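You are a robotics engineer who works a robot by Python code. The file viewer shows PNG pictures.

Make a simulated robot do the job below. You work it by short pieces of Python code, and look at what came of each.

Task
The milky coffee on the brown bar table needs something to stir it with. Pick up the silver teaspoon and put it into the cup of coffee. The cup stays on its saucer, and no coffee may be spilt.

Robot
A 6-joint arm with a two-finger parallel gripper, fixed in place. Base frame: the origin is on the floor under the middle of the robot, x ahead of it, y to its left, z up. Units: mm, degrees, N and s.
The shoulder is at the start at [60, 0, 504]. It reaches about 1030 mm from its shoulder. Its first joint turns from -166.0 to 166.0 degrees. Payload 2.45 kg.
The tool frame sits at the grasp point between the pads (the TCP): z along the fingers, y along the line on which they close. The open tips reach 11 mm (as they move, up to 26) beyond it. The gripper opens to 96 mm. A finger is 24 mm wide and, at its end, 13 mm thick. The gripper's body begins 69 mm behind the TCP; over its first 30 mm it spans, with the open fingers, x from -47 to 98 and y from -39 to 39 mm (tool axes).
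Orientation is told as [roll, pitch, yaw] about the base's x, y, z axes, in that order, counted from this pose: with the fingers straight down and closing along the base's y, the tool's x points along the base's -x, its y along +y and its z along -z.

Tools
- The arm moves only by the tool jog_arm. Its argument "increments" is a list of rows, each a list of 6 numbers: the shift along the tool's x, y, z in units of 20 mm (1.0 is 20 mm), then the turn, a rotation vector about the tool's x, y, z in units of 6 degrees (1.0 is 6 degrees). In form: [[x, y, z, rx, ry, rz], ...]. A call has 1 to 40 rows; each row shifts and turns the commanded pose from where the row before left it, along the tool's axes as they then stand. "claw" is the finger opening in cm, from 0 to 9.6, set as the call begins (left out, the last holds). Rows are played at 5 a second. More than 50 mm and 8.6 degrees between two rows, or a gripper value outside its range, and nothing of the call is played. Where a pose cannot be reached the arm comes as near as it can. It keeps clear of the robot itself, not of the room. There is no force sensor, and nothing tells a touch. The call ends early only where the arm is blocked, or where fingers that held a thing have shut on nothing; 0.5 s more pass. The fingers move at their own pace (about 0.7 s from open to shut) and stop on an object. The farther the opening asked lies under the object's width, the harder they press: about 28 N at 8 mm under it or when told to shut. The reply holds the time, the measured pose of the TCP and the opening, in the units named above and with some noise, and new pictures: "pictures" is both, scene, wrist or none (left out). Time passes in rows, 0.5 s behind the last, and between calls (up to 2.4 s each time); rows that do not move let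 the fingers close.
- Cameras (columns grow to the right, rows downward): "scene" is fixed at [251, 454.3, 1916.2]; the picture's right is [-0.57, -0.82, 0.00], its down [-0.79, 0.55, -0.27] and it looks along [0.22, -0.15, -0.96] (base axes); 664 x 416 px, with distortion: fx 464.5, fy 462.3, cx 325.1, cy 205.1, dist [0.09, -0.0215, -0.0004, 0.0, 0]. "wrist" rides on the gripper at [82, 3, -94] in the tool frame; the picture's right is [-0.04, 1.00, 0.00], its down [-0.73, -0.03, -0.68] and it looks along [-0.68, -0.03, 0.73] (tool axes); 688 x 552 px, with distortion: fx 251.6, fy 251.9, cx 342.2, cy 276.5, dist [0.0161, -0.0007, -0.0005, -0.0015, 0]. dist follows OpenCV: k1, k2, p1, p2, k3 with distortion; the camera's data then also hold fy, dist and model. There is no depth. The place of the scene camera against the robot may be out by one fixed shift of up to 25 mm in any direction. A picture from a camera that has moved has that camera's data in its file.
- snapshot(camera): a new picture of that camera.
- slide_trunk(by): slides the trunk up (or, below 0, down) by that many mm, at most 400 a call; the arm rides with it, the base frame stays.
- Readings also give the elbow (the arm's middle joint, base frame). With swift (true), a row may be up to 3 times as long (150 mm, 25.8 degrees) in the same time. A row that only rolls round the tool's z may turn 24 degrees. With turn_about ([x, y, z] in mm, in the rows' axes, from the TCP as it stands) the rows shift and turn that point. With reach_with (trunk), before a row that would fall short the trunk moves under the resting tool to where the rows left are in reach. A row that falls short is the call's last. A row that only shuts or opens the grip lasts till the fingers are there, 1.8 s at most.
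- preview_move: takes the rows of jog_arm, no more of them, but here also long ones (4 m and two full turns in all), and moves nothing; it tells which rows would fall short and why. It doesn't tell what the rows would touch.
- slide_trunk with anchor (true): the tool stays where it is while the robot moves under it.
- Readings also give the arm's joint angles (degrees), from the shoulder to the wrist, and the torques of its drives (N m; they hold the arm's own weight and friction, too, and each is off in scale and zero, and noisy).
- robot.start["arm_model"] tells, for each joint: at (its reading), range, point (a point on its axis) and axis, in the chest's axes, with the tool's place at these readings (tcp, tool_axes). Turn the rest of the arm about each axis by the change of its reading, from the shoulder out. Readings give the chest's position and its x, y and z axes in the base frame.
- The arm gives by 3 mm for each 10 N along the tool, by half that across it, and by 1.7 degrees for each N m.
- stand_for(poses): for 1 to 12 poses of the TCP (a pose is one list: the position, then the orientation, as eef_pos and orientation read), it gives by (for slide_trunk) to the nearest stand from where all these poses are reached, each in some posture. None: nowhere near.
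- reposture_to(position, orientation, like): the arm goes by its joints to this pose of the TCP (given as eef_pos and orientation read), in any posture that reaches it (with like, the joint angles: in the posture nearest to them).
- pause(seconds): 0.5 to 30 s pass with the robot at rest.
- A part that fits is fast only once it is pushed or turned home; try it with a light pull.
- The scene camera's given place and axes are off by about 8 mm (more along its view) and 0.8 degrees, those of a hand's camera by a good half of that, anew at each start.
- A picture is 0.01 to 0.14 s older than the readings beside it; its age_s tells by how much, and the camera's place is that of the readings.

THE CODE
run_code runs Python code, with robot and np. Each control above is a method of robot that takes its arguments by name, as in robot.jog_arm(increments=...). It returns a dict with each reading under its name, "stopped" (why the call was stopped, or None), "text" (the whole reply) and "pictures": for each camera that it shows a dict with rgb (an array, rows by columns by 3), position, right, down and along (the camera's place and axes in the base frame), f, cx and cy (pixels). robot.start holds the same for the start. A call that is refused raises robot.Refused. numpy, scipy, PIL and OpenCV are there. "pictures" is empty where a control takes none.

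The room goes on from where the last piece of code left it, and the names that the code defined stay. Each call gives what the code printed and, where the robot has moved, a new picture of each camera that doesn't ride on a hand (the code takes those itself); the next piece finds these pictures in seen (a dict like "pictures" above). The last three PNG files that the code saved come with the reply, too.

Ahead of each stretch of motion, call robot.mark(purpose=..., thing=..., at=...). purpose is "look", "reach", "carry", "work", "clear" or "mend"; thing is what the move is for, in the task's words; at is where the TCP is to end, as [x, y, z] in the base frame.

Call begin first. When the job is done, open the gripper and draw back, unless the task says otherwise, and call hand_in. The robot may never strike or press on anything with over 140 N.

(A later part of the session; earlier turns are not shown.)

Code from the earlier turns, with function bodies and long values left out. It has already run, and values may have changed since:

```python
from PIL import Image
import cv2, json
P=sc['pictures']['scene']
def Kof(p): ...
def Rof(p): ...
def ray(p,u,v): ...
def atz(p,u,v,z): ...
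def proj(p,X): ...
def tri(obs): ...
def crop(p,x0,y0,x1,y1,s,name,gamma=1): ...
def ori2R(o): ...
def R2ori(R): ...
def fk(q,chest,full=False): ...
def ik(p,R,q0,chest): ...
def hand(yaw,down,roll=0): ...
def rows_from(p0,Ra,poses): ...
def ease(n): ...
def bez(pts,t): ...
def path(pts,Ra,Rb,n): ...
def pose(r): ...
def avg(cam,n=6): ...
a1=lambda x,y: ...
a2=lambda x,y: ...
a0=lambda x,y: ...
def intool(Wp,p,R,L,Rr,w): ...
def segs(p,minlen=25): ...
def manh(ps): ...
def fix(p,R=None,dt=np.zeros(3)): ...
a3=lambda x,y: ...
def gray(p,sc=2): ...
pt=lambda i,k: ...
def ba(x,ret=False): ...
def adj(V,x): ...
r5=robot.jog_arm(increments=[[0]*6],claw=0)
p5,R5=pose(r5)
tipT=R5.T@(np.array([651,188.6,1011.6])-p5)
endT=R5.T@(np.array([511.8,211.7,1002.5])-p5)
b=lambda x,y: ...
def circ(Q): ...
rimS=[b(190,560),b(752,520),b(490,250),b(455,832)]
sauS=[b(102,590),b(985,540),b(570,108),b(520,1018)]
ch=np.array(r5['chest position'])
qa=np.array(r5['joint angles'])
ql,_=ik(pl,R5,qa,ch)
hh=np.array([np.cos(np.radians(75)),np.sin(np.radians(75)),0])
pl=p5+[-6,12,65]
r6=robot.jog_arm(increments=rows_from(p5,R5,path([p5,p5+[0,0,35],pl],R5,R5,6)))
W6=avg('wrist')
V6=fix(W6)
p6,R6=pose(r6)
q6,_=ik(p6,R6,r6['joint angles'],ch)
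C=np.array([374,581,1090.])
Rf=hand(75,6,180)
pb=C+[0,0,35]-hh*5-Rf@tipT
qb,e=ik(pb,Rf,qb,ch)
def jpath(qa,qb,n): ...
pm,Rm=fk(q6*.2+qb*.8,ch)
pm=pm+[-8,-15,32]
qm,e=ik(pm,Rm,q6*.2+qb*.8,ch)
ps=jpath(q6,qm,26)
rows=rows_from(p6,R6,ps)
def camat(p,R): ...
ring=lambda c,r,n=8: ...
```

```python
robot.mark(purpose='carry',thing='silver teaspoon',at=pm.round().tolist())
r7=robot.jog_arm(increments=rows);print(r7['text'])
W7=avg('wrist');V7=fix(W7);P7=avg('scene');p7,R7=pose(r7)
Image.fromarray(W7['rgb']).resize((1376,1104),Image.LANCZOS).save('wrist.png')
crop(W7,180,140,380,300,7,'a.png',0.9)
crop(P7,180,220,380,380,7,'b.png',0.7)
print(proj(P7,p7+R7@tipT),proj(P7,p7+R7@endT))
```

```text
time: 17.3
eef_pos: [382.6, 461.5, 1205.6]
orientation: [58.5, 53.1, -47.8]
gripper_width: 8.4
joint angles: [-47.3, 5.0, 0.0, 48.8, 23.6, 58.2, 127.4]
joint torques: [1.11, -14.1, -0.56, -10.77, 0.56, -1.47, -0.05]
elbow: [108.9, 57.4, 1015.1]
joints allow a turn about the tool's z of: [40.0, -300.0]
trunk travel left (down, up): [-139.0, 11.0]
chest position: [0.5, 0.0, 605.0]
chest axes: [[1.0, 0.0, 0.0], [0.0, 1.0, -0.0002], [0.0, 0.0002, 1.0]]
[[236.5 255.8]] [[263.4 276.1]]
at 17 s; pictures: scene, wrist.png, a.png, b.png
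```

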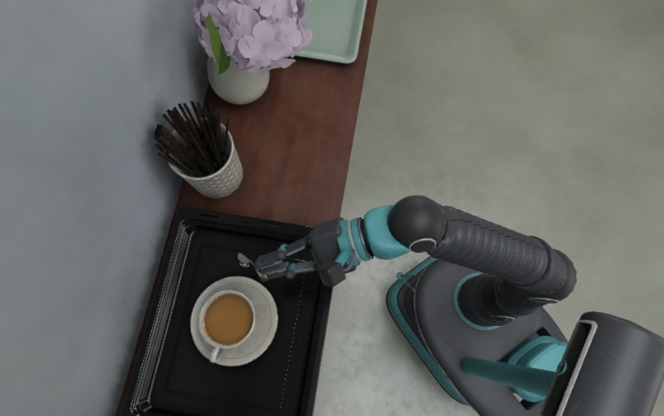

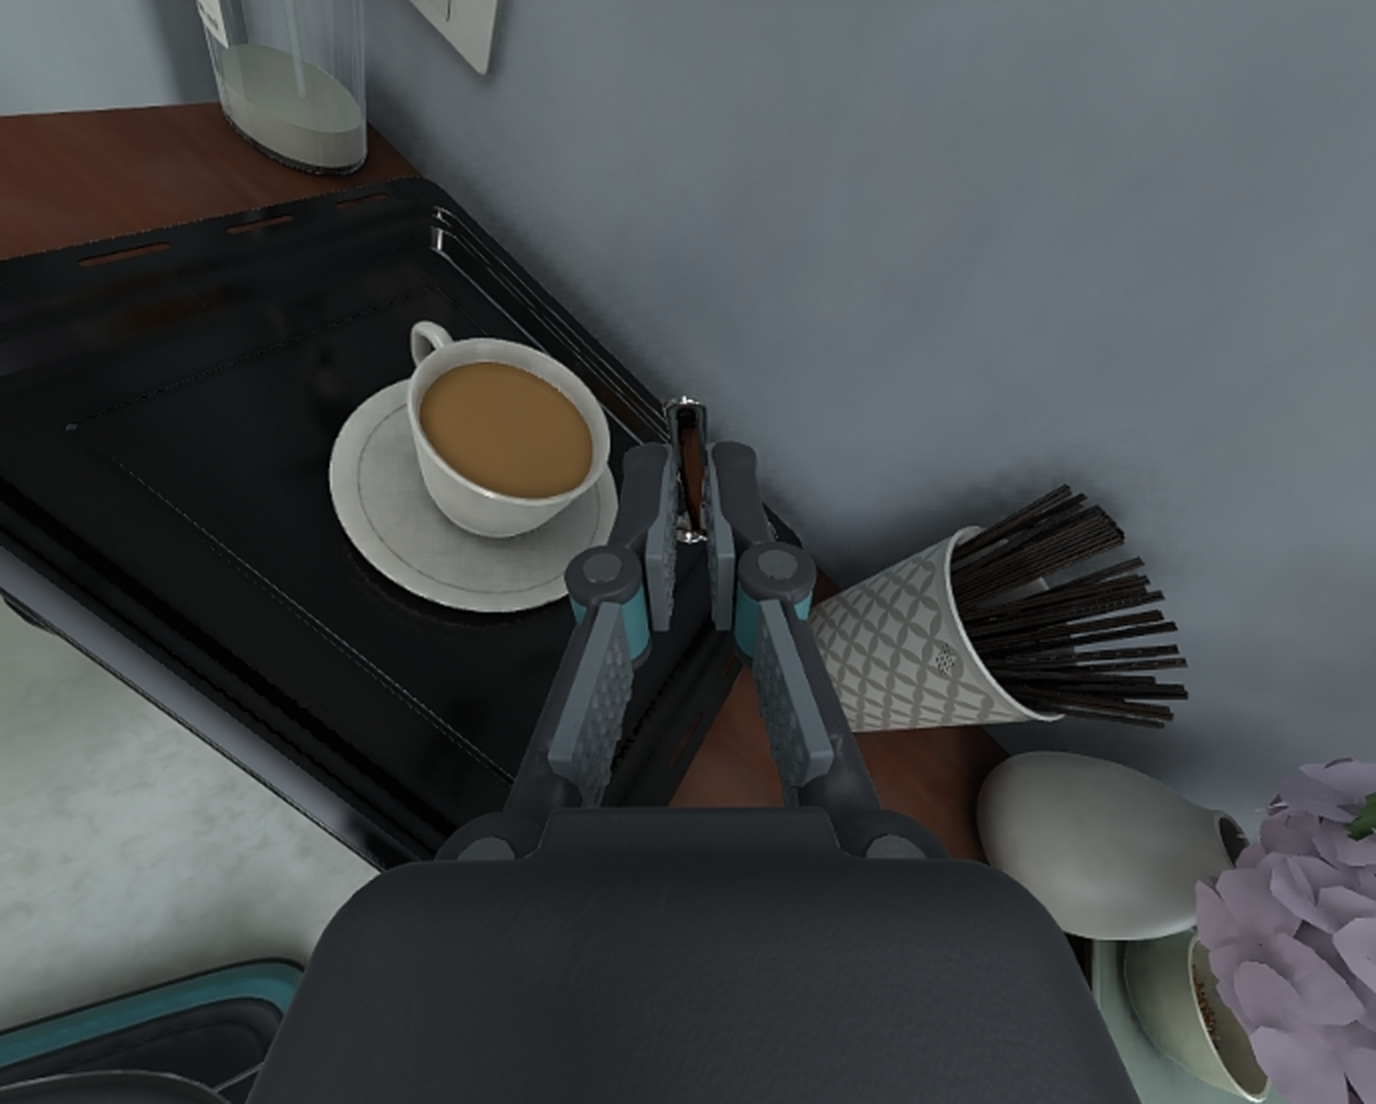

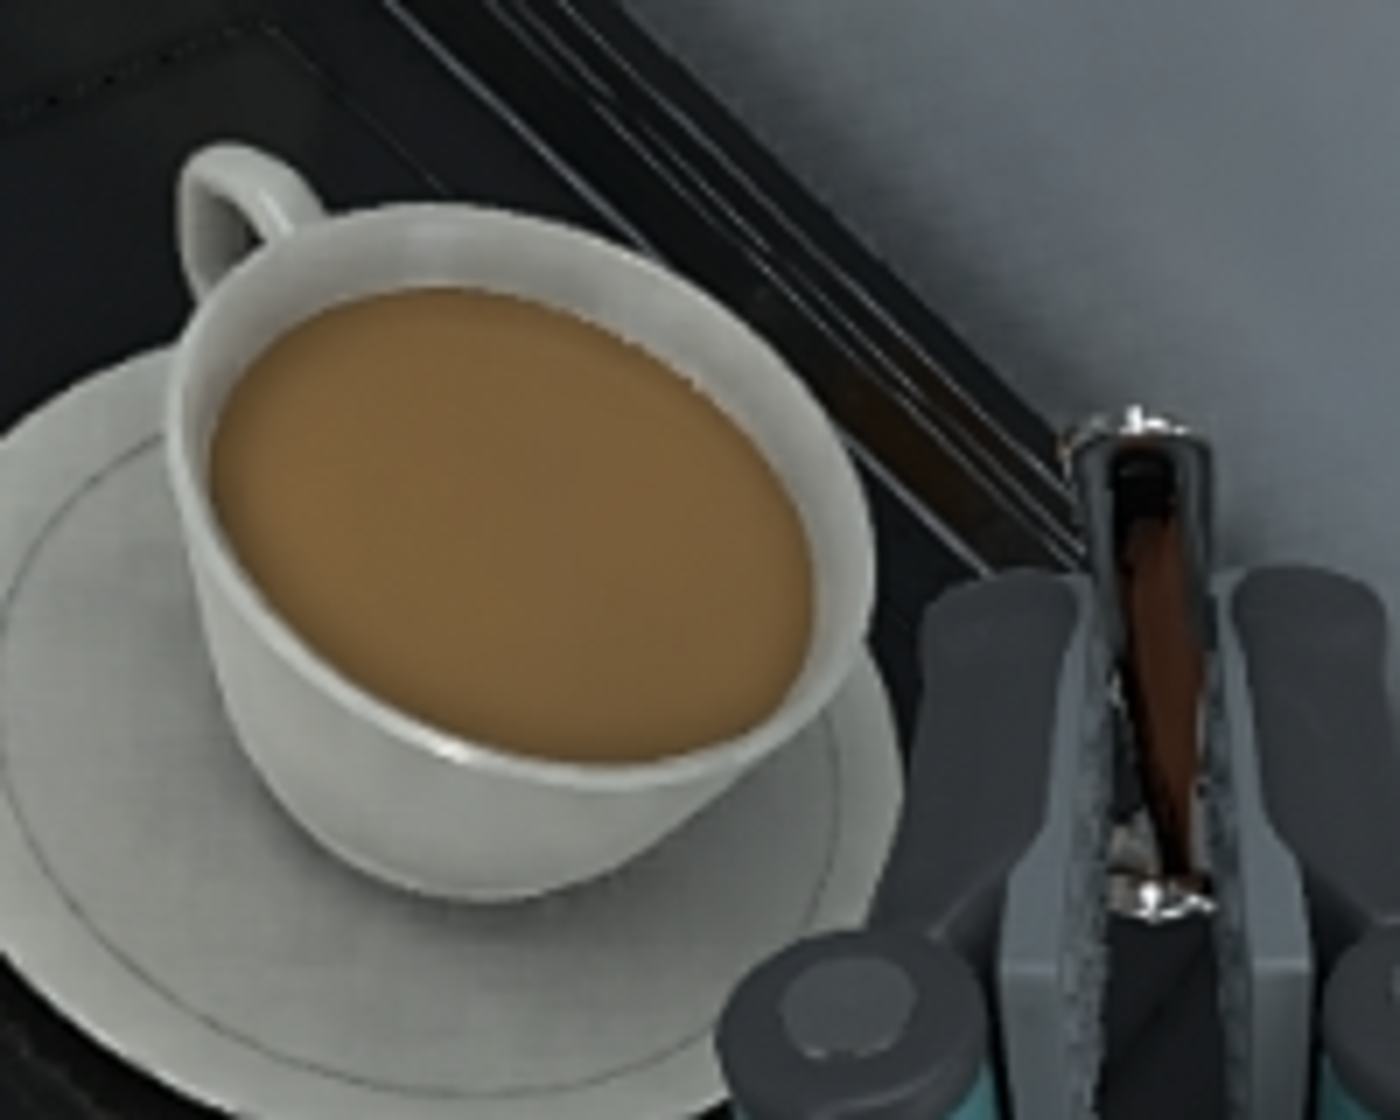

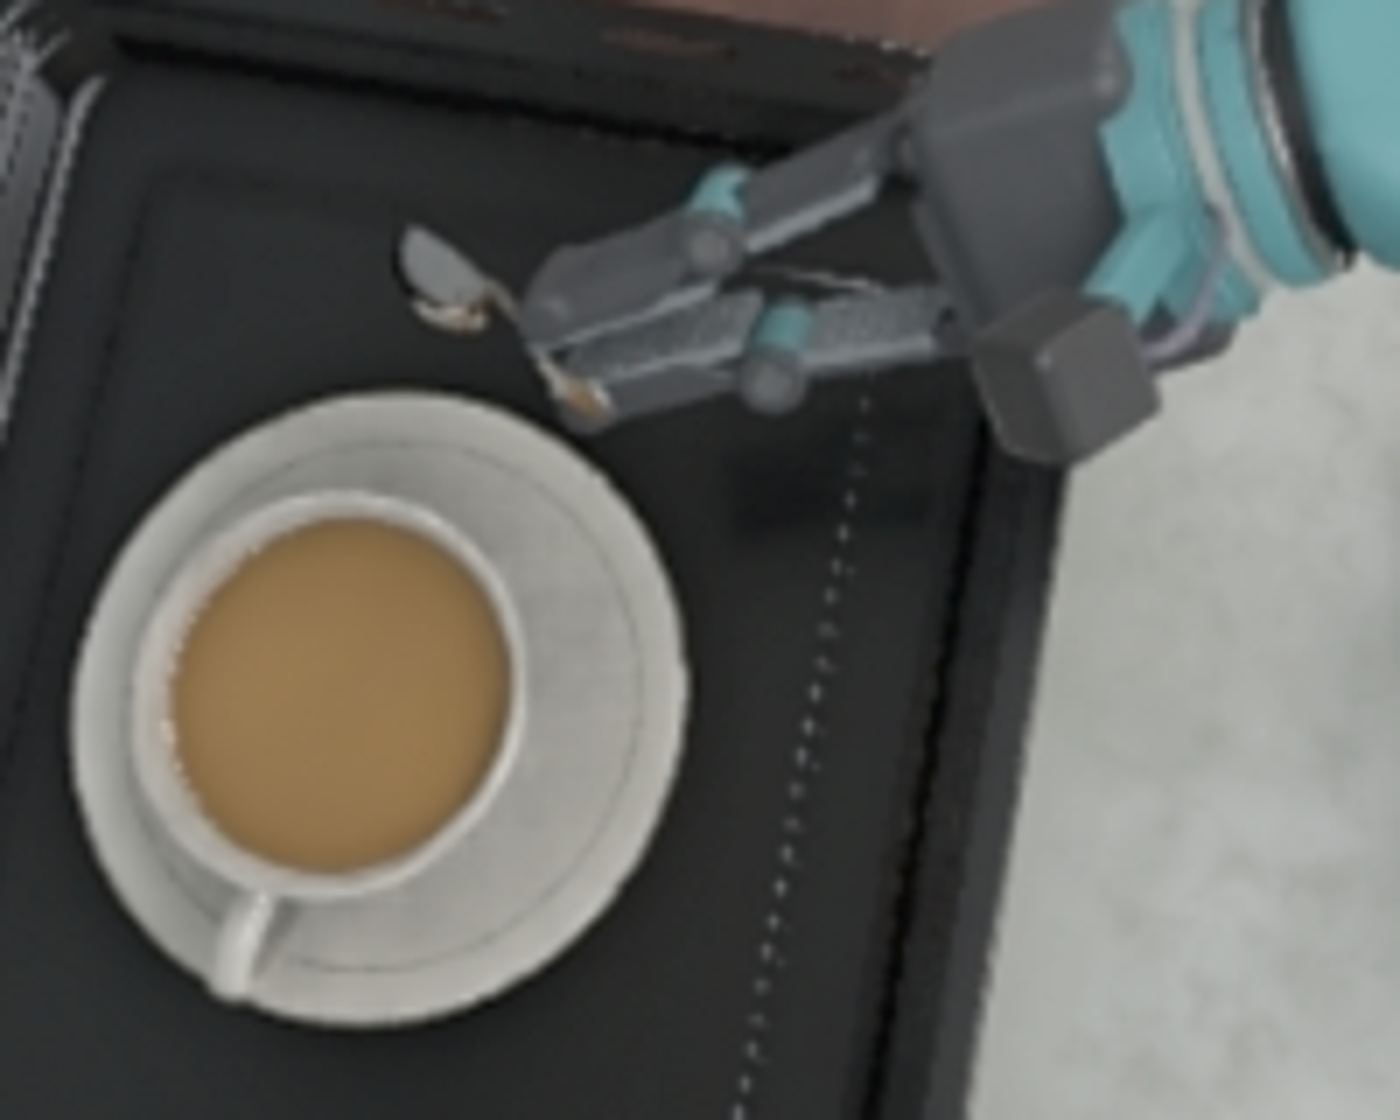

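```python
a7=lambda x,y:(180+x/7-.5,140+y/7-.5);b7=lambda x,y:(180+x/7-.5,220+y/7-.5)
rimW=[a7(*u) for u in ((165,430),(200,305),(320,220),(440,203),(600,235),(750,325),(850,450),(877,570),(850,670),(750,760),(620,790),(460,765),(320,690),(215,570))]
cofW=[a7(*u) for u in ((210,470),(250,365),(340,303),(450,287),(580,315),(700,385),(785,490),(815,600),(790,690))]
sauW=[(u/2-.5,v/2-.5) for u,v in ((330,470),(345,422),(385,386),(343,525),(385,576),(440,604),(495,612),(550,602),(618,505))]
for z in (1070,1075,1080,1085,1090):print(z,circ([atz(V7,*u,z) for u in rimW]),circ([atz(P,*u,z) for u in rimS]))
for z in (1060,1065,1070,1075):print('cof',z,circ([atz(V7,*u,z) for u in cofW]))
for z in (1010,1015,1020,1025,1030):print('sau',z,circ([atz(V7,*u,z) for u in sauW]),circ([atz(P,*u,z) for u in sauS]))
X,e=tri([(V7,*a7(1160,922)),(P7,*b7(408,228))]);print('tip',R7.T@(X-p7),e)
X,e=tri([(V7,*a7(1138,412)),(P7,*b7(602,412))]);print('end',R7.T@(X-p7),e)
X,e=tri([(V7,*a7(848,1005)),(P7,*b7(775,382))]);print('pinL',R7.T@(X-p7),e)
X,e=tri([(V7,779/2-.5,564/2-.5),(P7,*b7(713,245))]);print('pinR',R7.T@(X-p7),e)
print('bottle',atz(V7,330/2,175/2,1002),atz(V7,225/2,115/2,1002))
print('tray rim near',[tri([(V7,688/2,740/2),(P,825/3,679/3)])],'floor corner',tri([(V7,72/2,427/2),(P,841/3,1226/3)]))
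```

```text
1070 (array([377.6, 592.8]), np.float64(52.82135739519299)) (array([374.5, 578.9]), np.float64(49.13513425975788))
1075 (array([376.4, 588.9]), np.float64(51.685414225404585)) (array([373.7, 578.1]), np.float64(48.84480612066344))
1080 (array([375.1, 585.1]), np.float64(50.54947105561793)) (array([373. , 577.4]), np.float64(48.55447798157798))
1085 (array([373.9, 581.3]), np.float64(49.413527885824905)) (array([372.3, 576.7]), np.float64(48.26414984248959))
1090 (array([372.6, 577.5]), np.float64(48.27758471603712)) (array([371.5, 575.9]), np.float64(47.97382170339275))
cof 1060 (array([376.6, 591. ]), np.float64(45.92346141952861))
cof 1065 (array([375.4, 587.4]), np.float64(44.97658592634185))
cof 1070 (array([374.2, 583.8]), np.float64(44.02971043315513))
cof 1075 (array([373.1, 580.1]), np.float64(43.08283493996711))
sau 1010 (array([374.7, 585.5]), np.float64(83.82393071267887)) (array([373.1, 577.7]), np.float64(82.39089902489953))
sau 1015 (array([373.8, 582.6]), np.float64(82.39104300819162)) (array([372.4, 577. ]), np.float64(81.93630346638821))
sau 1020 (array([372.8, 579.7]), np.float64(80.95815530370325)) (array([371.7, 576.3]), np.float64(81.48170790787492))
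sau 1025 (array([371.9, 576.8]), np.float64(79.5252675992115)) (array([371.1, 575.6]), np.float64(81.02711234936068))
sau 1030 (array([370.9, 573.9]), np.float64(78.09237989471883)) (array([370.4, 575. ]), np.float64(80.57251679084874))
tip [-84.2   2.3  88.8] [4.2, 4.2]
end [37.8 -0.5  0.7] [1.5, 1.5]
pinL [ 19.5 -14.4 -29. ] [0.1, 0.1]
pinR [ 17.3  18.1 -27.4] [0.6, 0.6]
bottle [ 277.3  819.8 1002. ] [ 221.3  840.3 1002. ]
tray rim near [(array([ 475.6,  416.6, 1028.4]), [0.7, 0.7])] floor corner (array([ 195.8,  591.9, 1005.4]), [1.4, 1.4])
at 17 s; pictures: none, as the robot has not moved
```

```python
C=np.array([373,579,1088.])
sil=[a7(*u) for u in ((200,560),(225,670),(270,755),(340,840),(420,888),(490,903),(570,885),(650,840),(740,775))]
for z in range(1005,1085,10):print(z,round(min(np.linalg.norm((atz(V7,*u,z)-C)[:2]) for u in sil),1),end='; ')
tipT=np.array([-79.7,2.3,87.8])
Rf=hand(75,6,180)
t0=p7+R7@tipT;t1=C+hh*4+[0,0,4]
tp=path([t0,[395,556,1128],t1+[0,0,40],t1],R7,Rf,14)
ps=[(t-R@tipT,R) for t,R in tp];rows=rows_from(p7,R7,ps)
print([(round(np.hypot(*(t-C)[:2])),round(t[2])) for t,R in tp])
pv=robot.preview_move(increments=rows);print(pv['text'])
assert 'every row is in reach' in pv['text'] and all(t[2]>1112 for t,R in tp if np.hypot(*(t-C)[:2])>25)
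robot.mark(purpose='carry',thing='silver teaspoon',at=ps[-1][0].round().tolist())
r8=robot.jog_arm(increments=rows);print(r8['text'],ps[-1][0])
W8=avg('wrist');V8=fix(W8);P8=avg('scene');p8,R8=pose(r8)
im=cv2.resize(W8['rgb'][180:340,245:445],None,fx=7,fy=7,interpolation=cv2.INTER_CUBIC)
for u in proj(V8,ring(C,48.6,36)):cv2.circle(im,tuple(((u+.5-[245,180])*7).round().astype(int).tolist()),3,(255,0,0),-1)
Image.fromarray(im).save('a.png')
crop(P8,180,250,340,380,8,'b.png',0.7)
```

```text
1005 26.2; 1015 30.6; 1025 34.1; 1035 37.4; 1045 40.4; 1055 42.9; 1065 43.7; 1075 45.5; [(103, 1116), (94, 1117), (82, 1120), (67, 1122), (51, 1123), (37, 1124), (24, 1123), (14, 1121), (7, 1117), (4, 1111), (3, 1104), (4, 1098), (4, 1094), (4, 1092)]
every row is in reach
time: 20.4
eef_pos: [351.6, 506.3, 1180.2]
orientation: [-1.0, 83.9, -106.0]
gripper_width: 8.4
joint angles: [-51.3, -0.6, 0.0, 68.3, 42.0, 36.7, 141.6]
joint torques: [1.12, -13.91, -1.38, -11.99, 0.75, -1.38, 0.02]
elbow: [82.8, 29.0, 1022.4]
joints allow a turn about the tool's z of: [30.0, -310.0]
trunk travel left (down, up): [-139.0, 11.0]
chest position: [0.5, 0.0, 605.0]
chest axes: [[1.0, 0.0, -0.0001], [0.0, 1.0, -0.0002], [0.0001, 0.0002, 1.0]] [ 351.4  507.2 1180.4]
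at 20 s; pictures: scene, a.png, b.png
```

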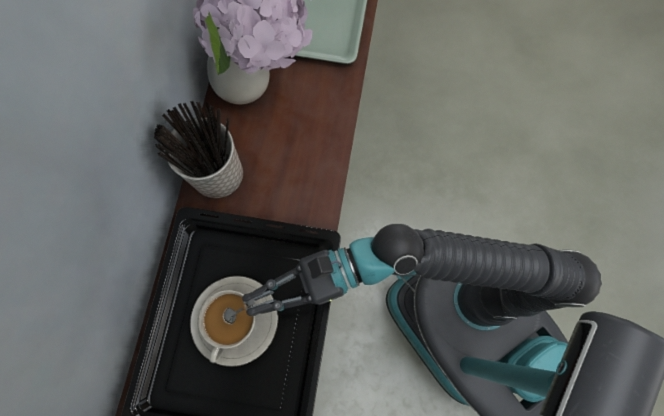

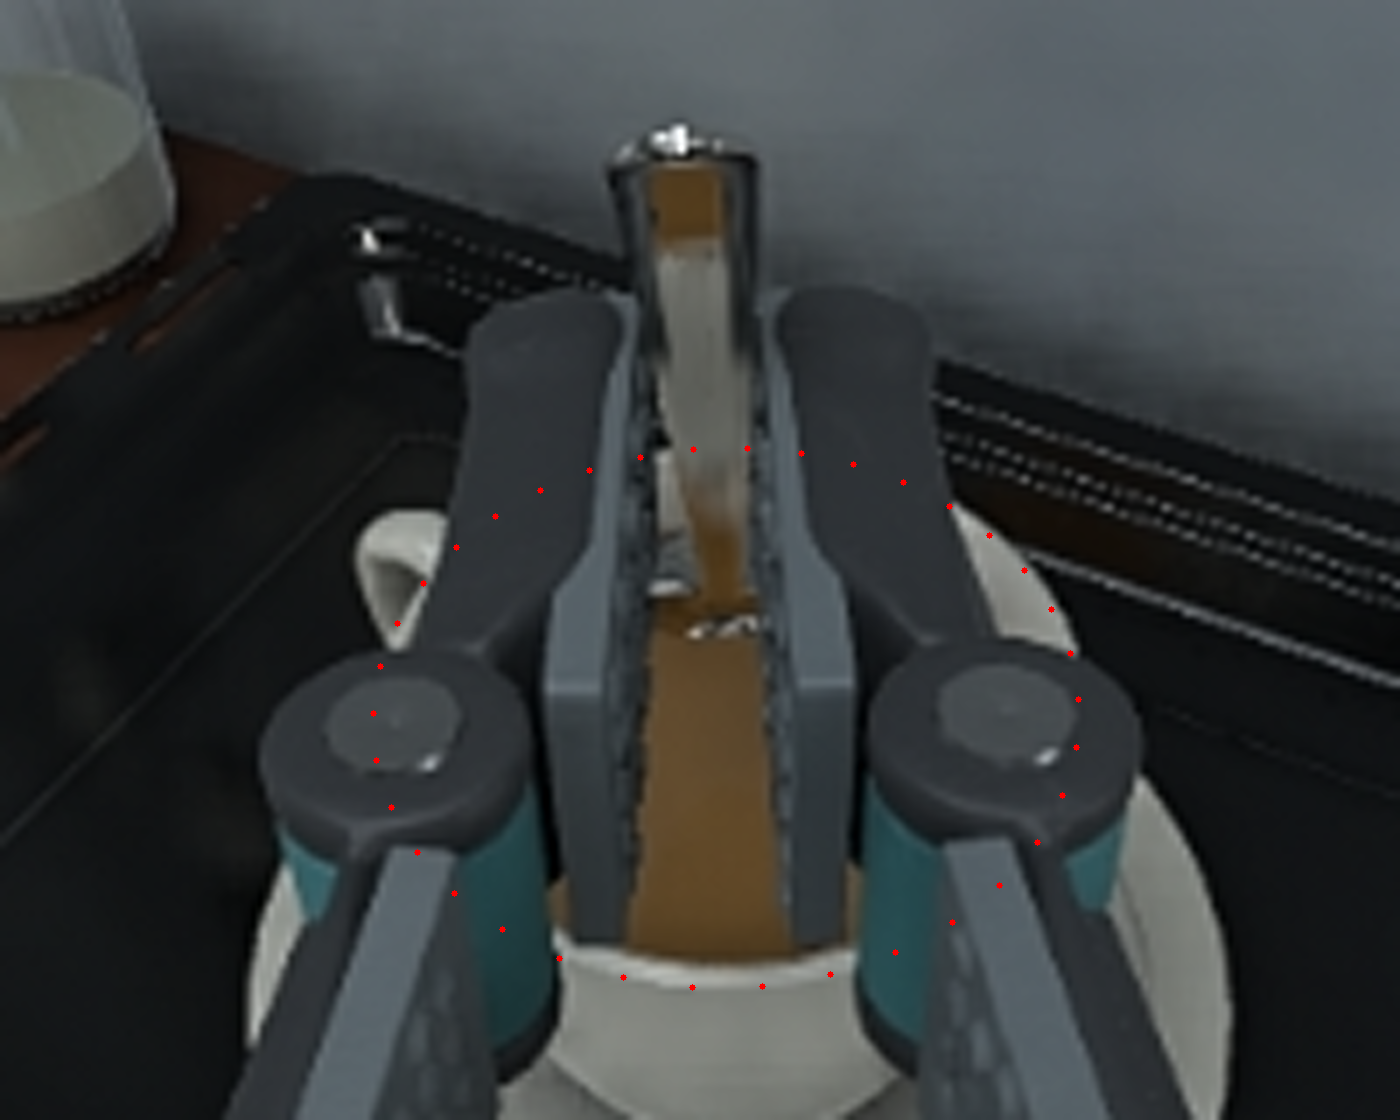

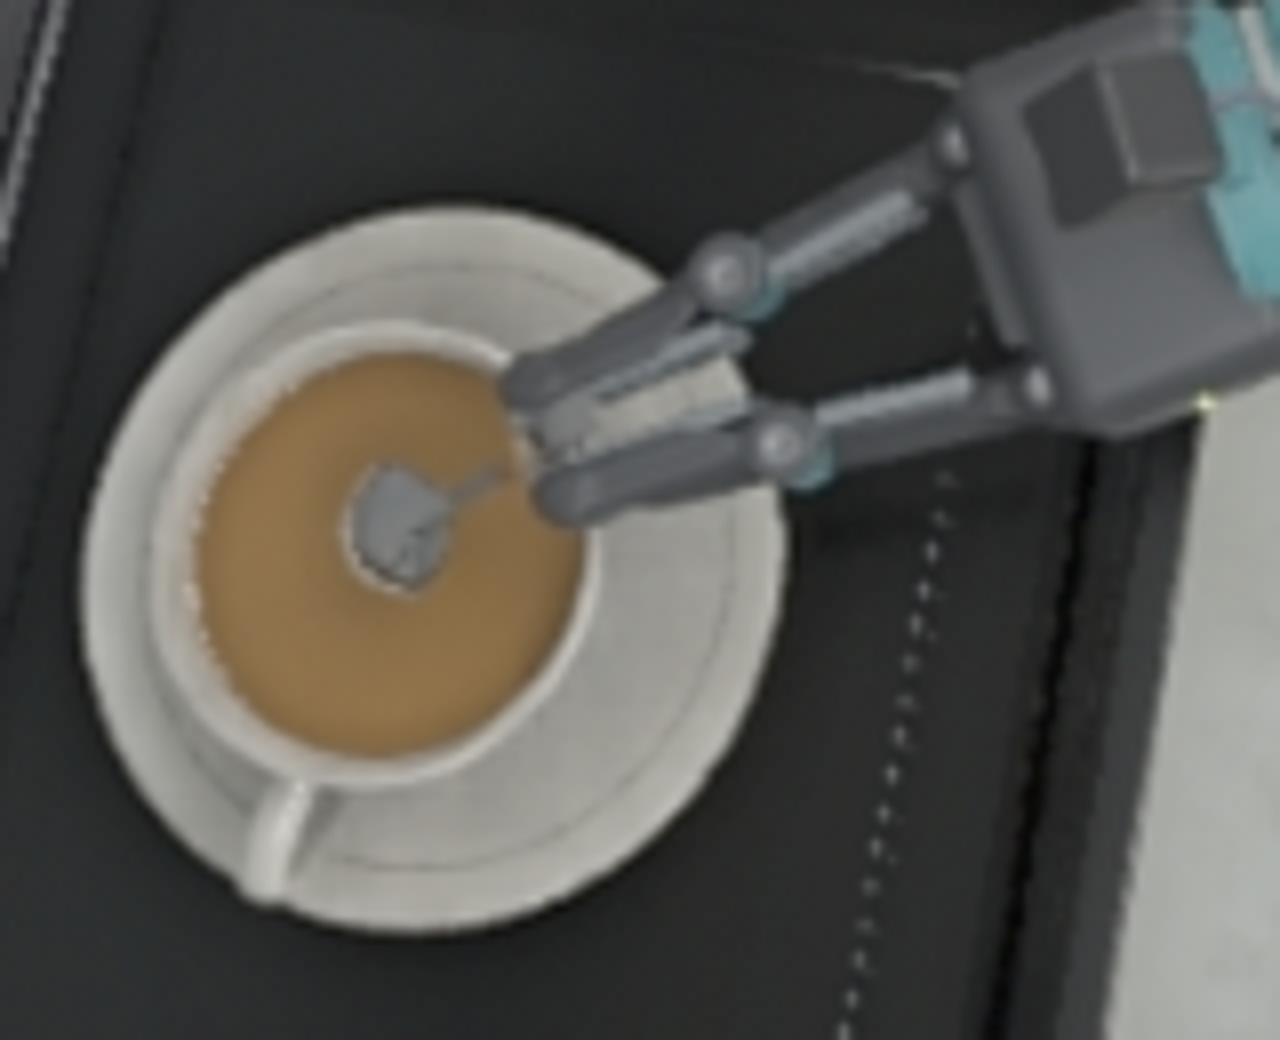

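```python
Rr=hand(75,2,180);t0=p8+R8@tipT;t1=C+hh*7;t1[2]=1021
ps=[(t-R@tipT,R) for t,R in path([t0,t1],R8,Rr,14)];rows=rows_from(p8,R8,ps)
pv=robot.preview_move(increments=rows);assert 'every row is in reach' in pv['text']
robot.mark(purpose='carry',thing='silver teaspoon',at=ps[-1][0].round().tolist())
r9=robot.jog_arm(increments=rows);print(r9['text'],ps[-1][0])
W9=avg('wrist');V9=fix(W9);P9=avg('scene');p9,R9=pose(r9);print(p9+R9@tipT)
im=cv2.resize(W9['rgb'][140:300,245:445],None,fx=7,fy=7,interpolation=cv2.INTER_CUBIC)
for u in proj(V9,ring(C,48.6,36)):cv2.circle(im,tuple(((u+.5-[245,140])*7).round().astype(int).tolist()),3,(255,0,0),-1)
Image.fromarray(im).save('a.png')
crop(P9,180,250,340,380,8,'b.png',0.7)
```

```text
time: 23.6
eef_pos: [350.9, 505.7, 1104.0]
orientation: [-3.6, 88.3, -108.6]
gripper_width: 8.4
joint angles: [-51.3, -6.0, 0.0, 88.7, 69.9, 25.3, 111.3]
joint torques: [0.03, -12.66, -0.82, -13.38, 0.7, -0.75, 0.04]
elbow: [58.9, -5.7, 1022.8]
joints allow a turn about the tool's z of: [60.0, -280.0]
trunk travel left (down, up): [-139.0, 11.0]
chest position: [0.5, 0.0, 605.0]
chest axes: [[1.0, 0.0, 0.0], [0.0, 1.0, -0.0002], [0.0, 0.0002, 1.0]] [ 350.6  504.3 1103.7]
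[ 375.1  587.6 1021.7]
at 24 s; pictures: scene, a.png, b.png
```

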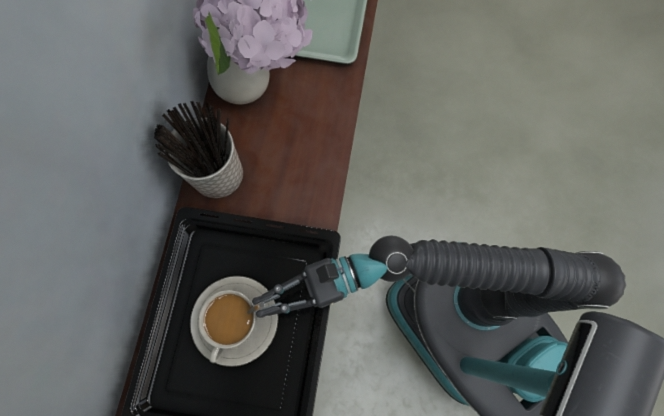

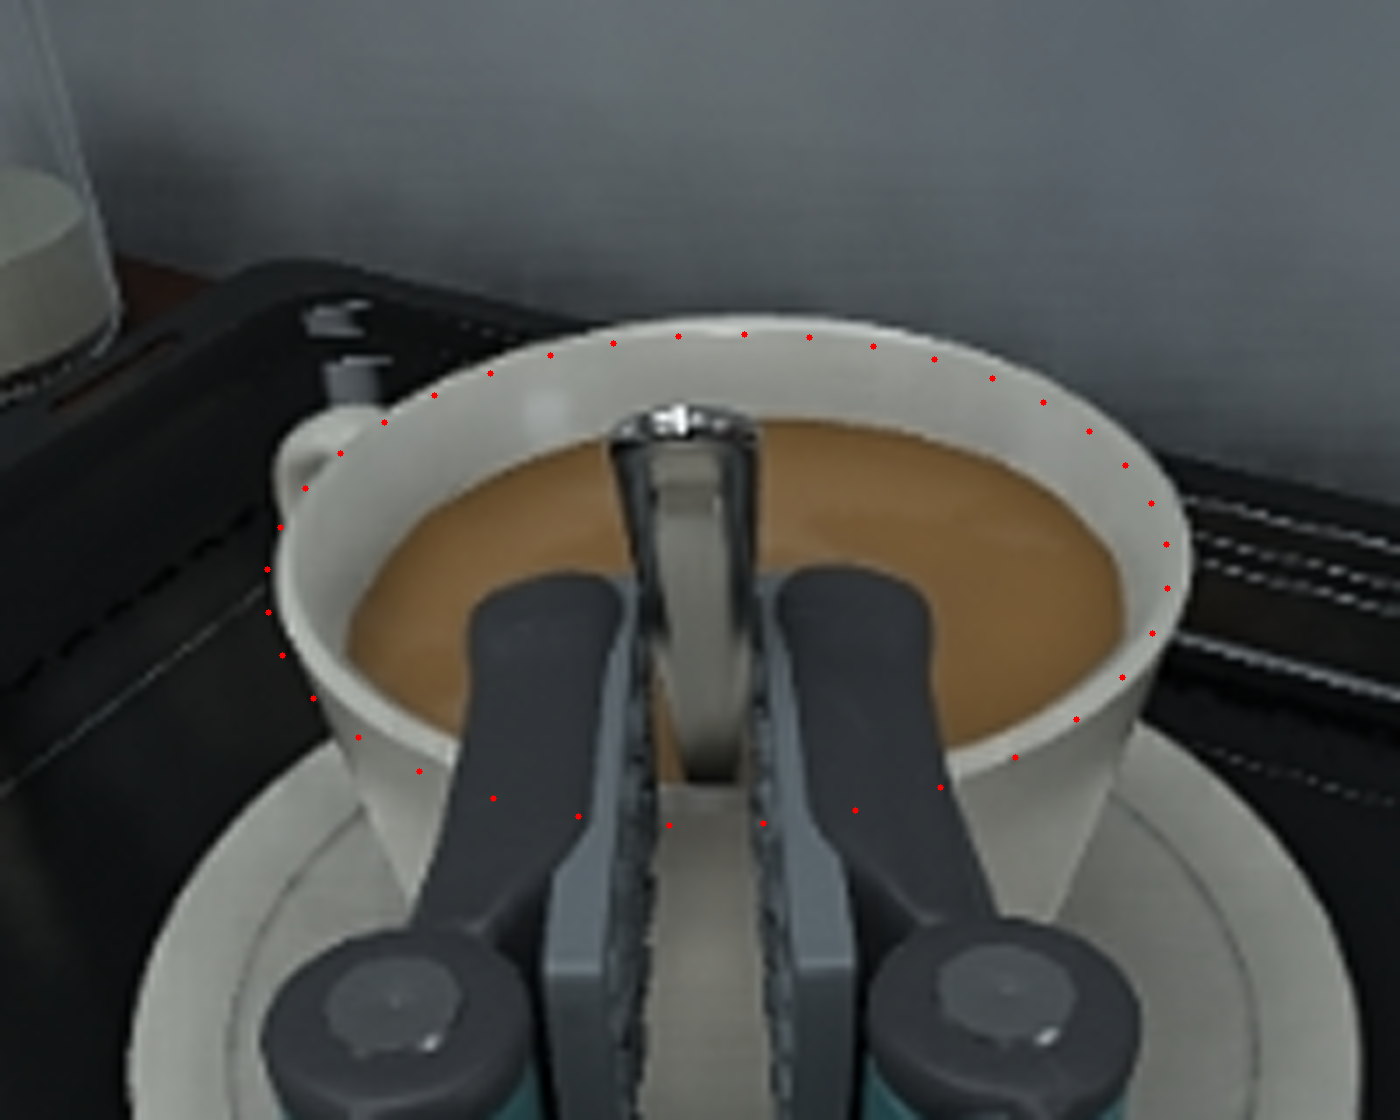

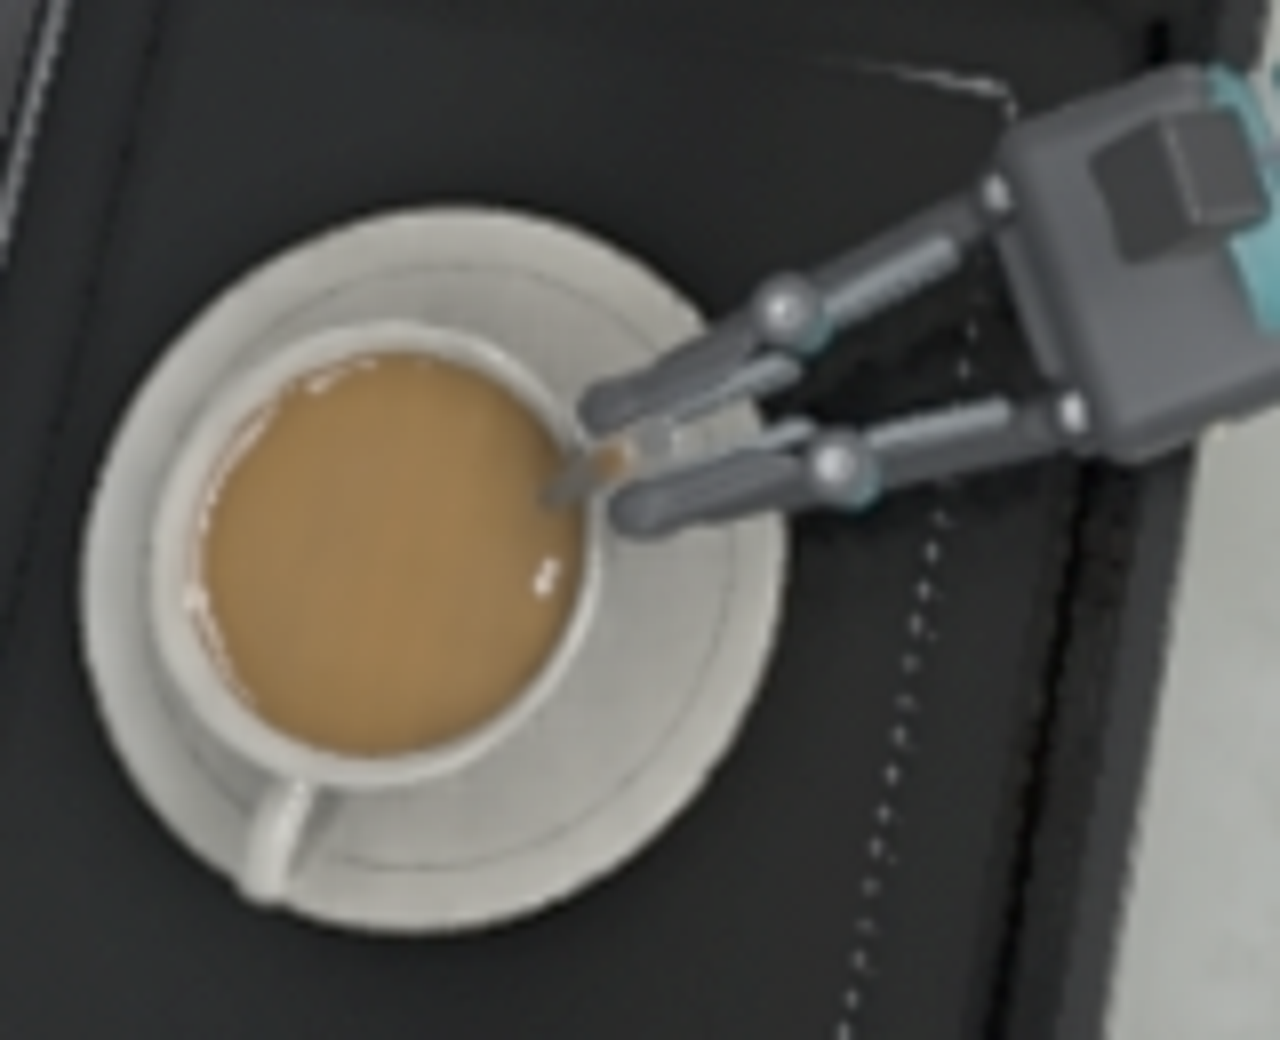

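```python
robot.mark(purpose='clear',thing='silver teaspoon',at=p9.round().tolist())
r10=robot.jog_arm(increments=[[0]*6],claw=4.5);print(r10['text'])
W10=avg('wrist',3);P10=avg('scene',3)
crop(W10,245,140,445,300,7,'a.png')
crop(P10,180,250,340,380,8,'b.png',0.7)
```

```text
time: 24.6
eef_pos: [350.9, 506.0, 1103.7]
orientation: [-3.9, 88.2, -109.0]
gripper_width: 45.8
joint angles: [-51.3, -6.0, 0.0, 88.7, 69.9, 25.3, 111.4]
joint torques: [0.46, -12.03, -0.5, -12.94, 0.72, -0.66, 0.02]
elbow: [58.9, -5.7, 1022.8]
joints allow a turn about the tool's z of: [60.0, -280.0]
trunk travel left (down, up): [-139.0, 11.0]
chest position: [0.5, 0.0, 605.0]
chest axes: [[1.0, 0.0, 0.0], [0.0, 1.0, -0.0002], [0.0, 0.0002, 1.0]]
at 25 s; pictures: scene, a.png, b.png
```

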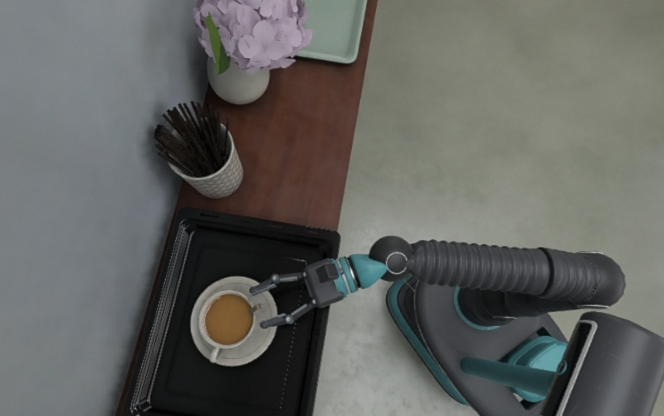

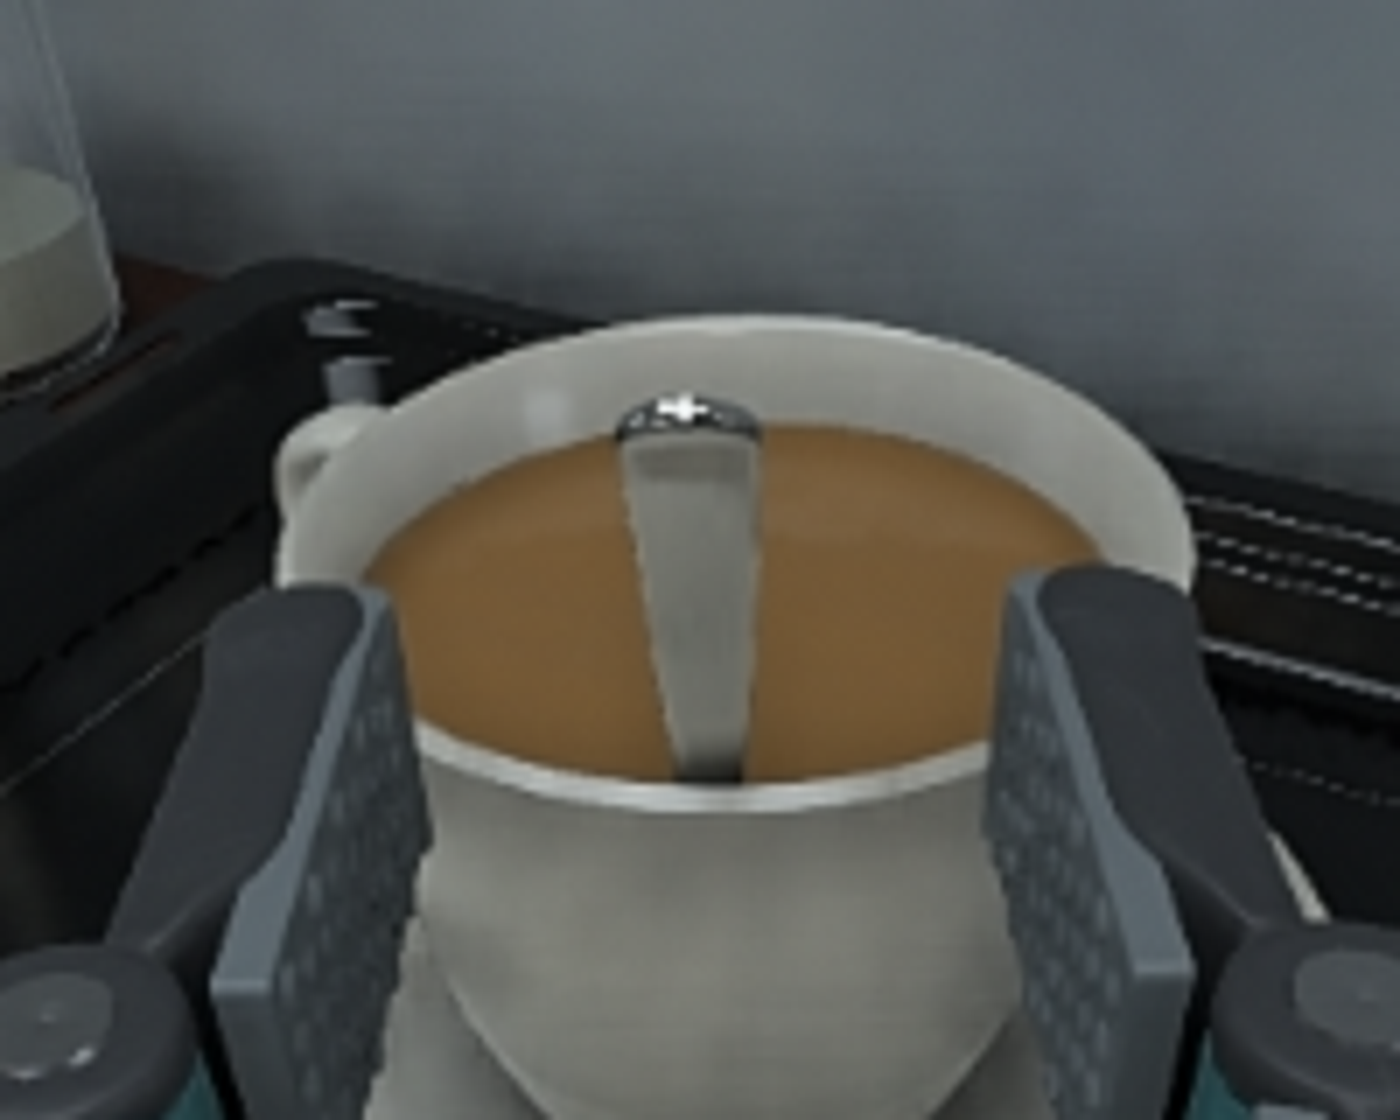

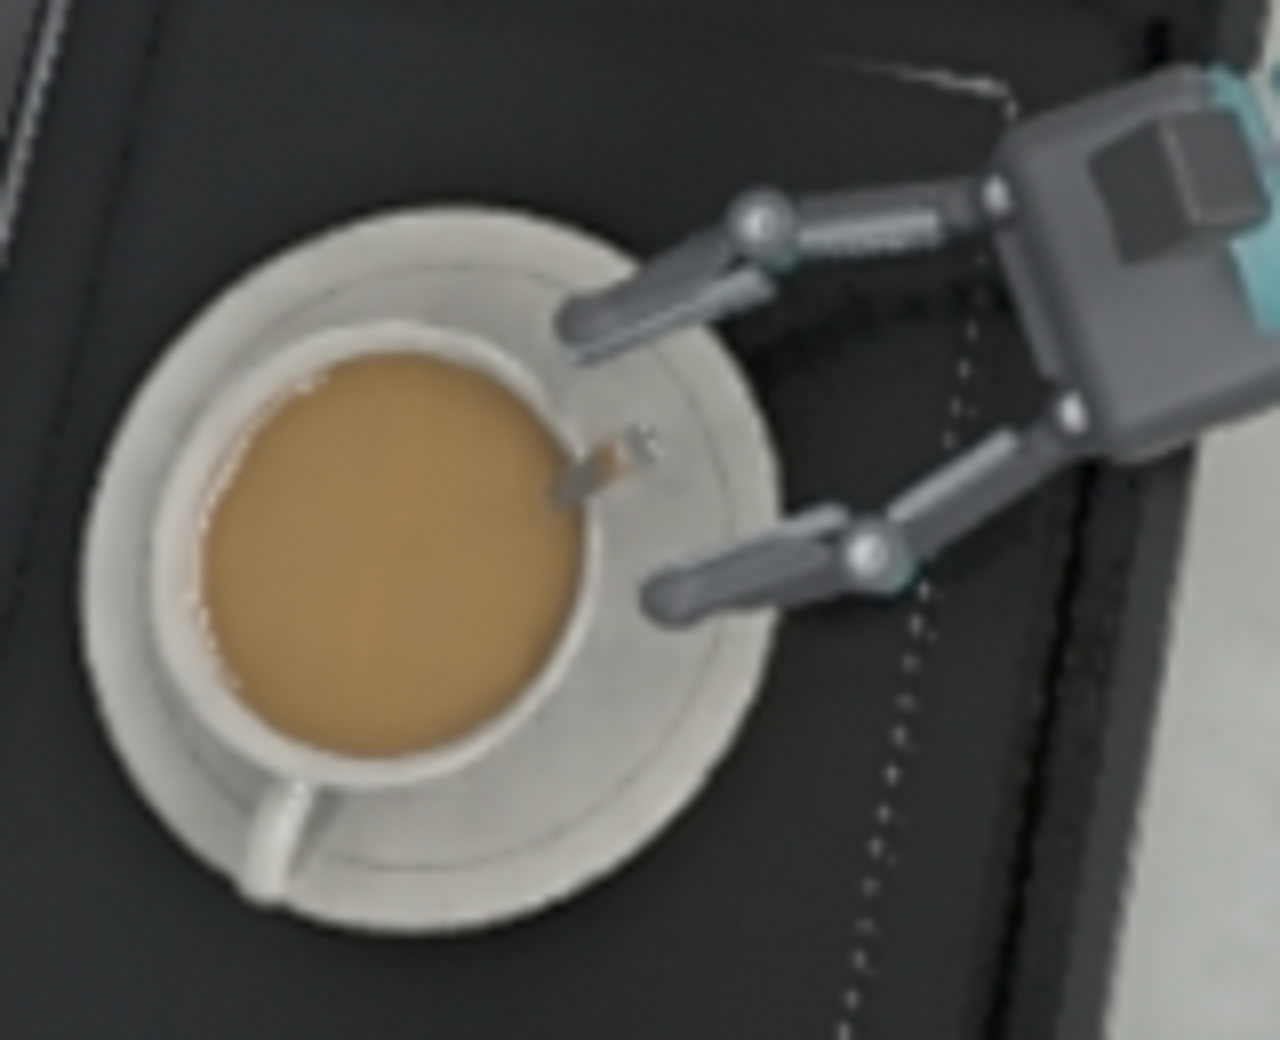

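```python
p10,R10=pose(r10);pe=p10-hh*110+[0,0,100];Re=hand(72,14,180)
print(ik(pe,Re,r10['joint angles'],ch))
rows=rows_from(p10,R10,path([p10,p10-hh*65+[0,0,25],pe],R10,Re,9))
pv=robot.preview_move(increments=rows);print(pv['text']);assert 'every row is in reach' in pv['text']
robot.mark(purpose='clear',thing='silver teaspoon',at=pe.round().tolist())
r11=robot.jog_arm(increments=rows,claw=9.6);print(r11['text'])
W11=avg('wrist',3);P11=avg('scene',3)
Image.fromarray(W11['rgb']).resize((1376,1104),Image.LANCZOS).save('wrist.png')
Image.fromarray(np.hstack([P['rgb'][255:385,170:300],P11['rgb'][255:385,170:300]])).resize((1560,780),Image.BICUBIC).save('b.png')
```

```text
(array([-45. ,  -9.6,   0. ,  67.9,  33.8,  52.5, 150.8]), 0.0)
every row is in reach
time: 27.5
eef_pos: [322.9, 400.7, 1202.4]
orientation: [0.0, 76.0, -107.5]
gripper_width: 95.6
joint angles: [-44.3, -9.3, 0.0, 67.7, 34.8, 53.1, 149.9]
joint torques: [0.57, -8.82, -0.78, -10.57, 0.78, -1.49, -0.03]
elbow: [39.9, -19.2, 1022.1]
joints allow a turn about the tool's z of: [20.0, -320.0]
trunk travel left (down, up): [-139.0, 11.0]
chest position: [0.5, 0.0, 605.0]
chest axes: [[1.0, 0.0, 0.0], [0.0, 1.0, -0.0001], [0.0, 0.0001, 1.0]]
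at 27 s; pictures: scene, wrist.png, b.png
```

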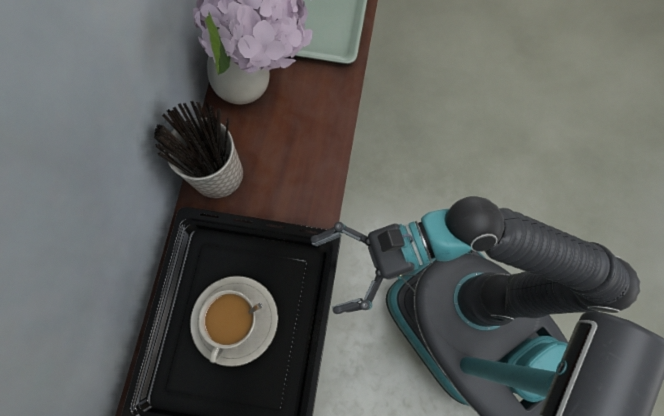

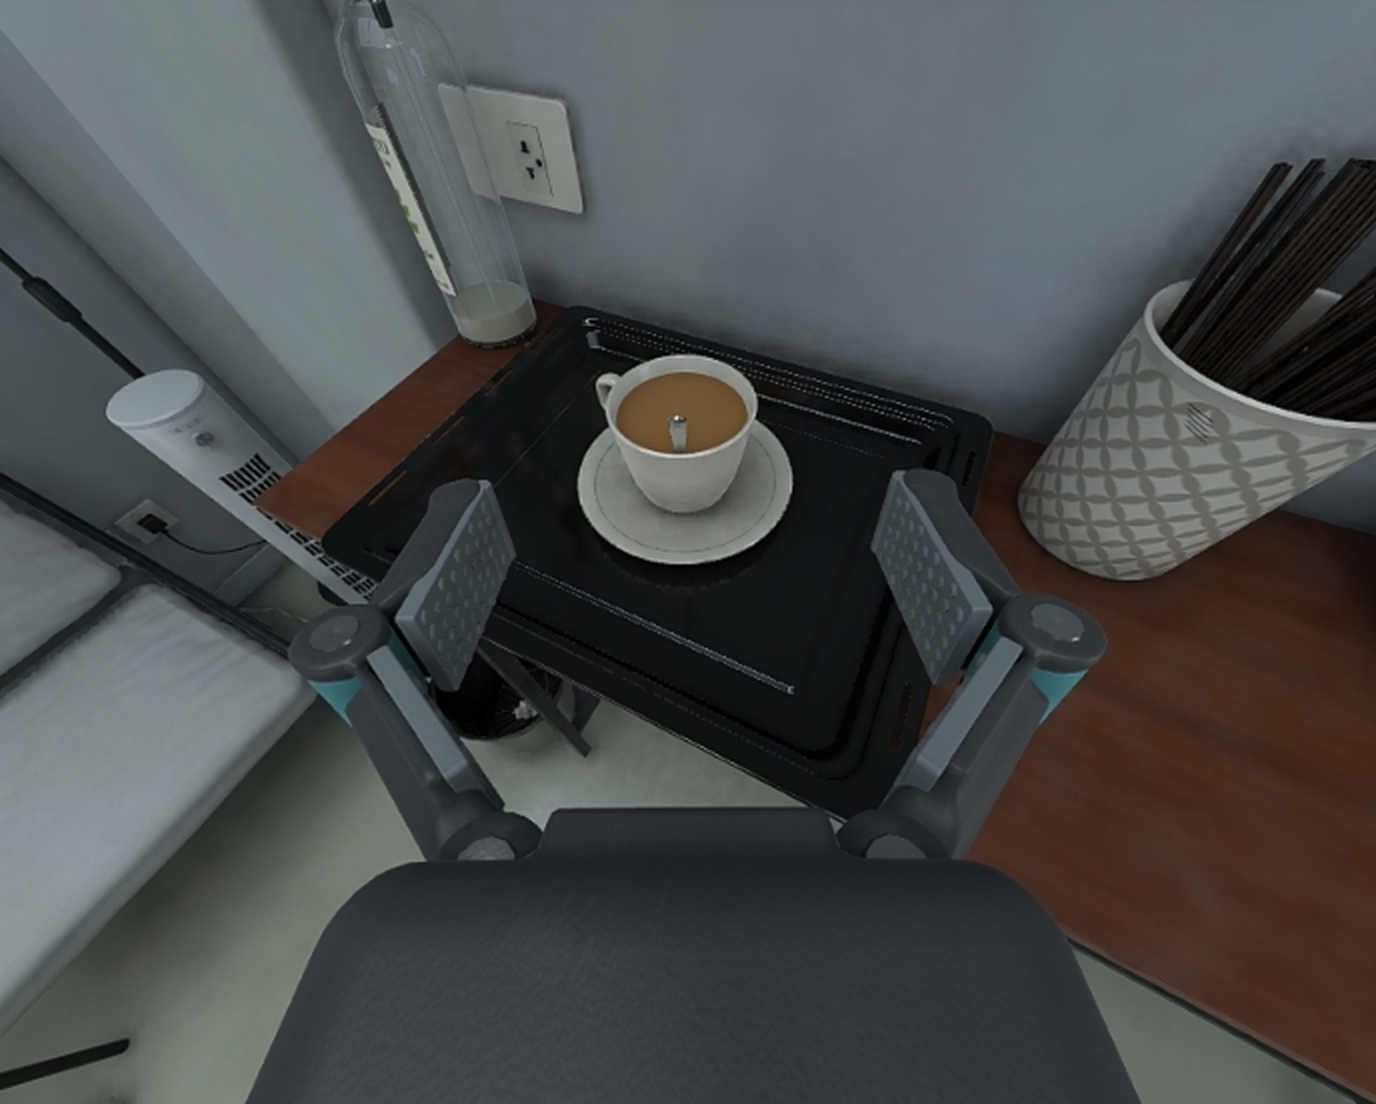

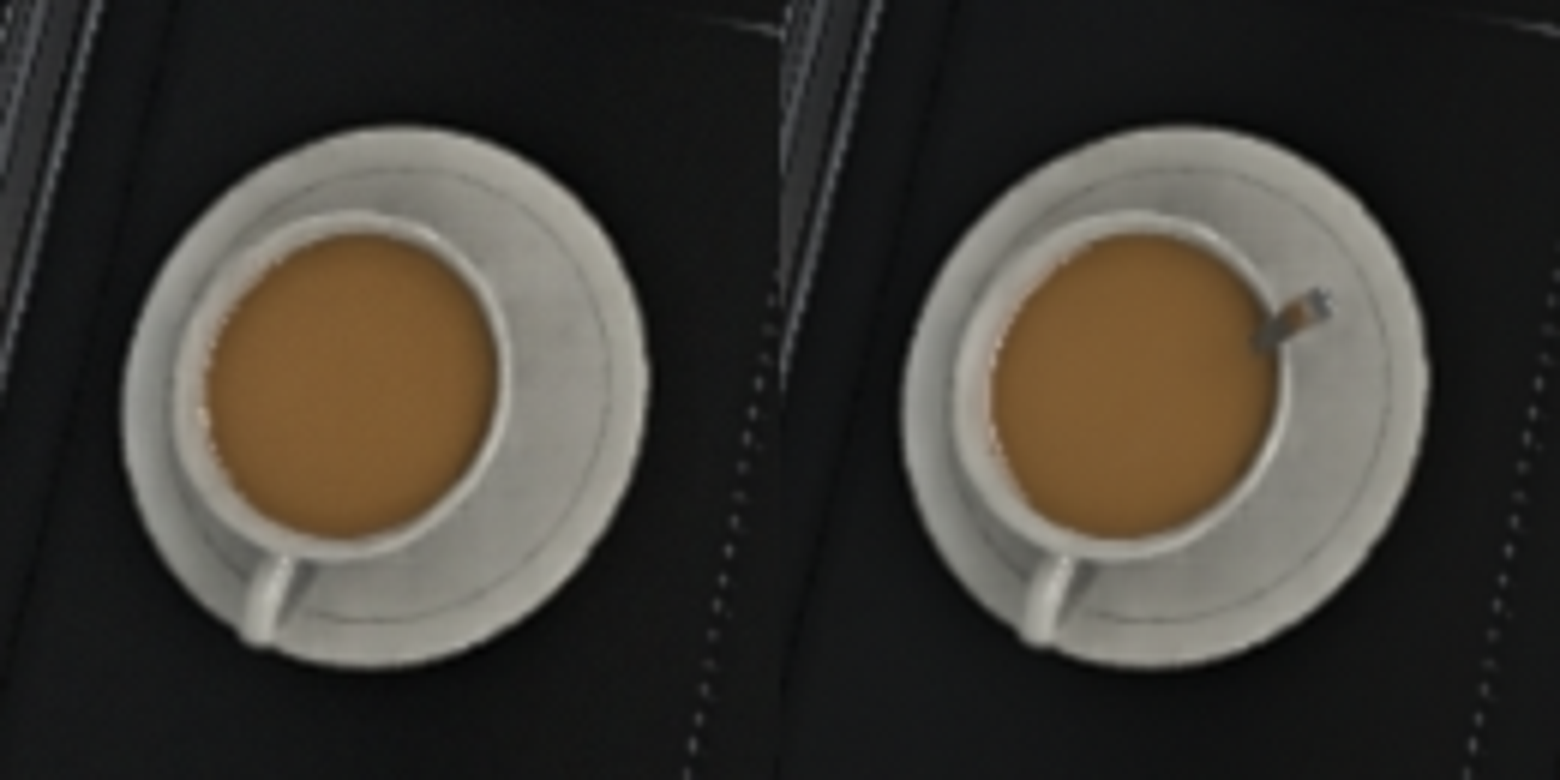

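Request:
hand_in()

```text
Handed in.
```

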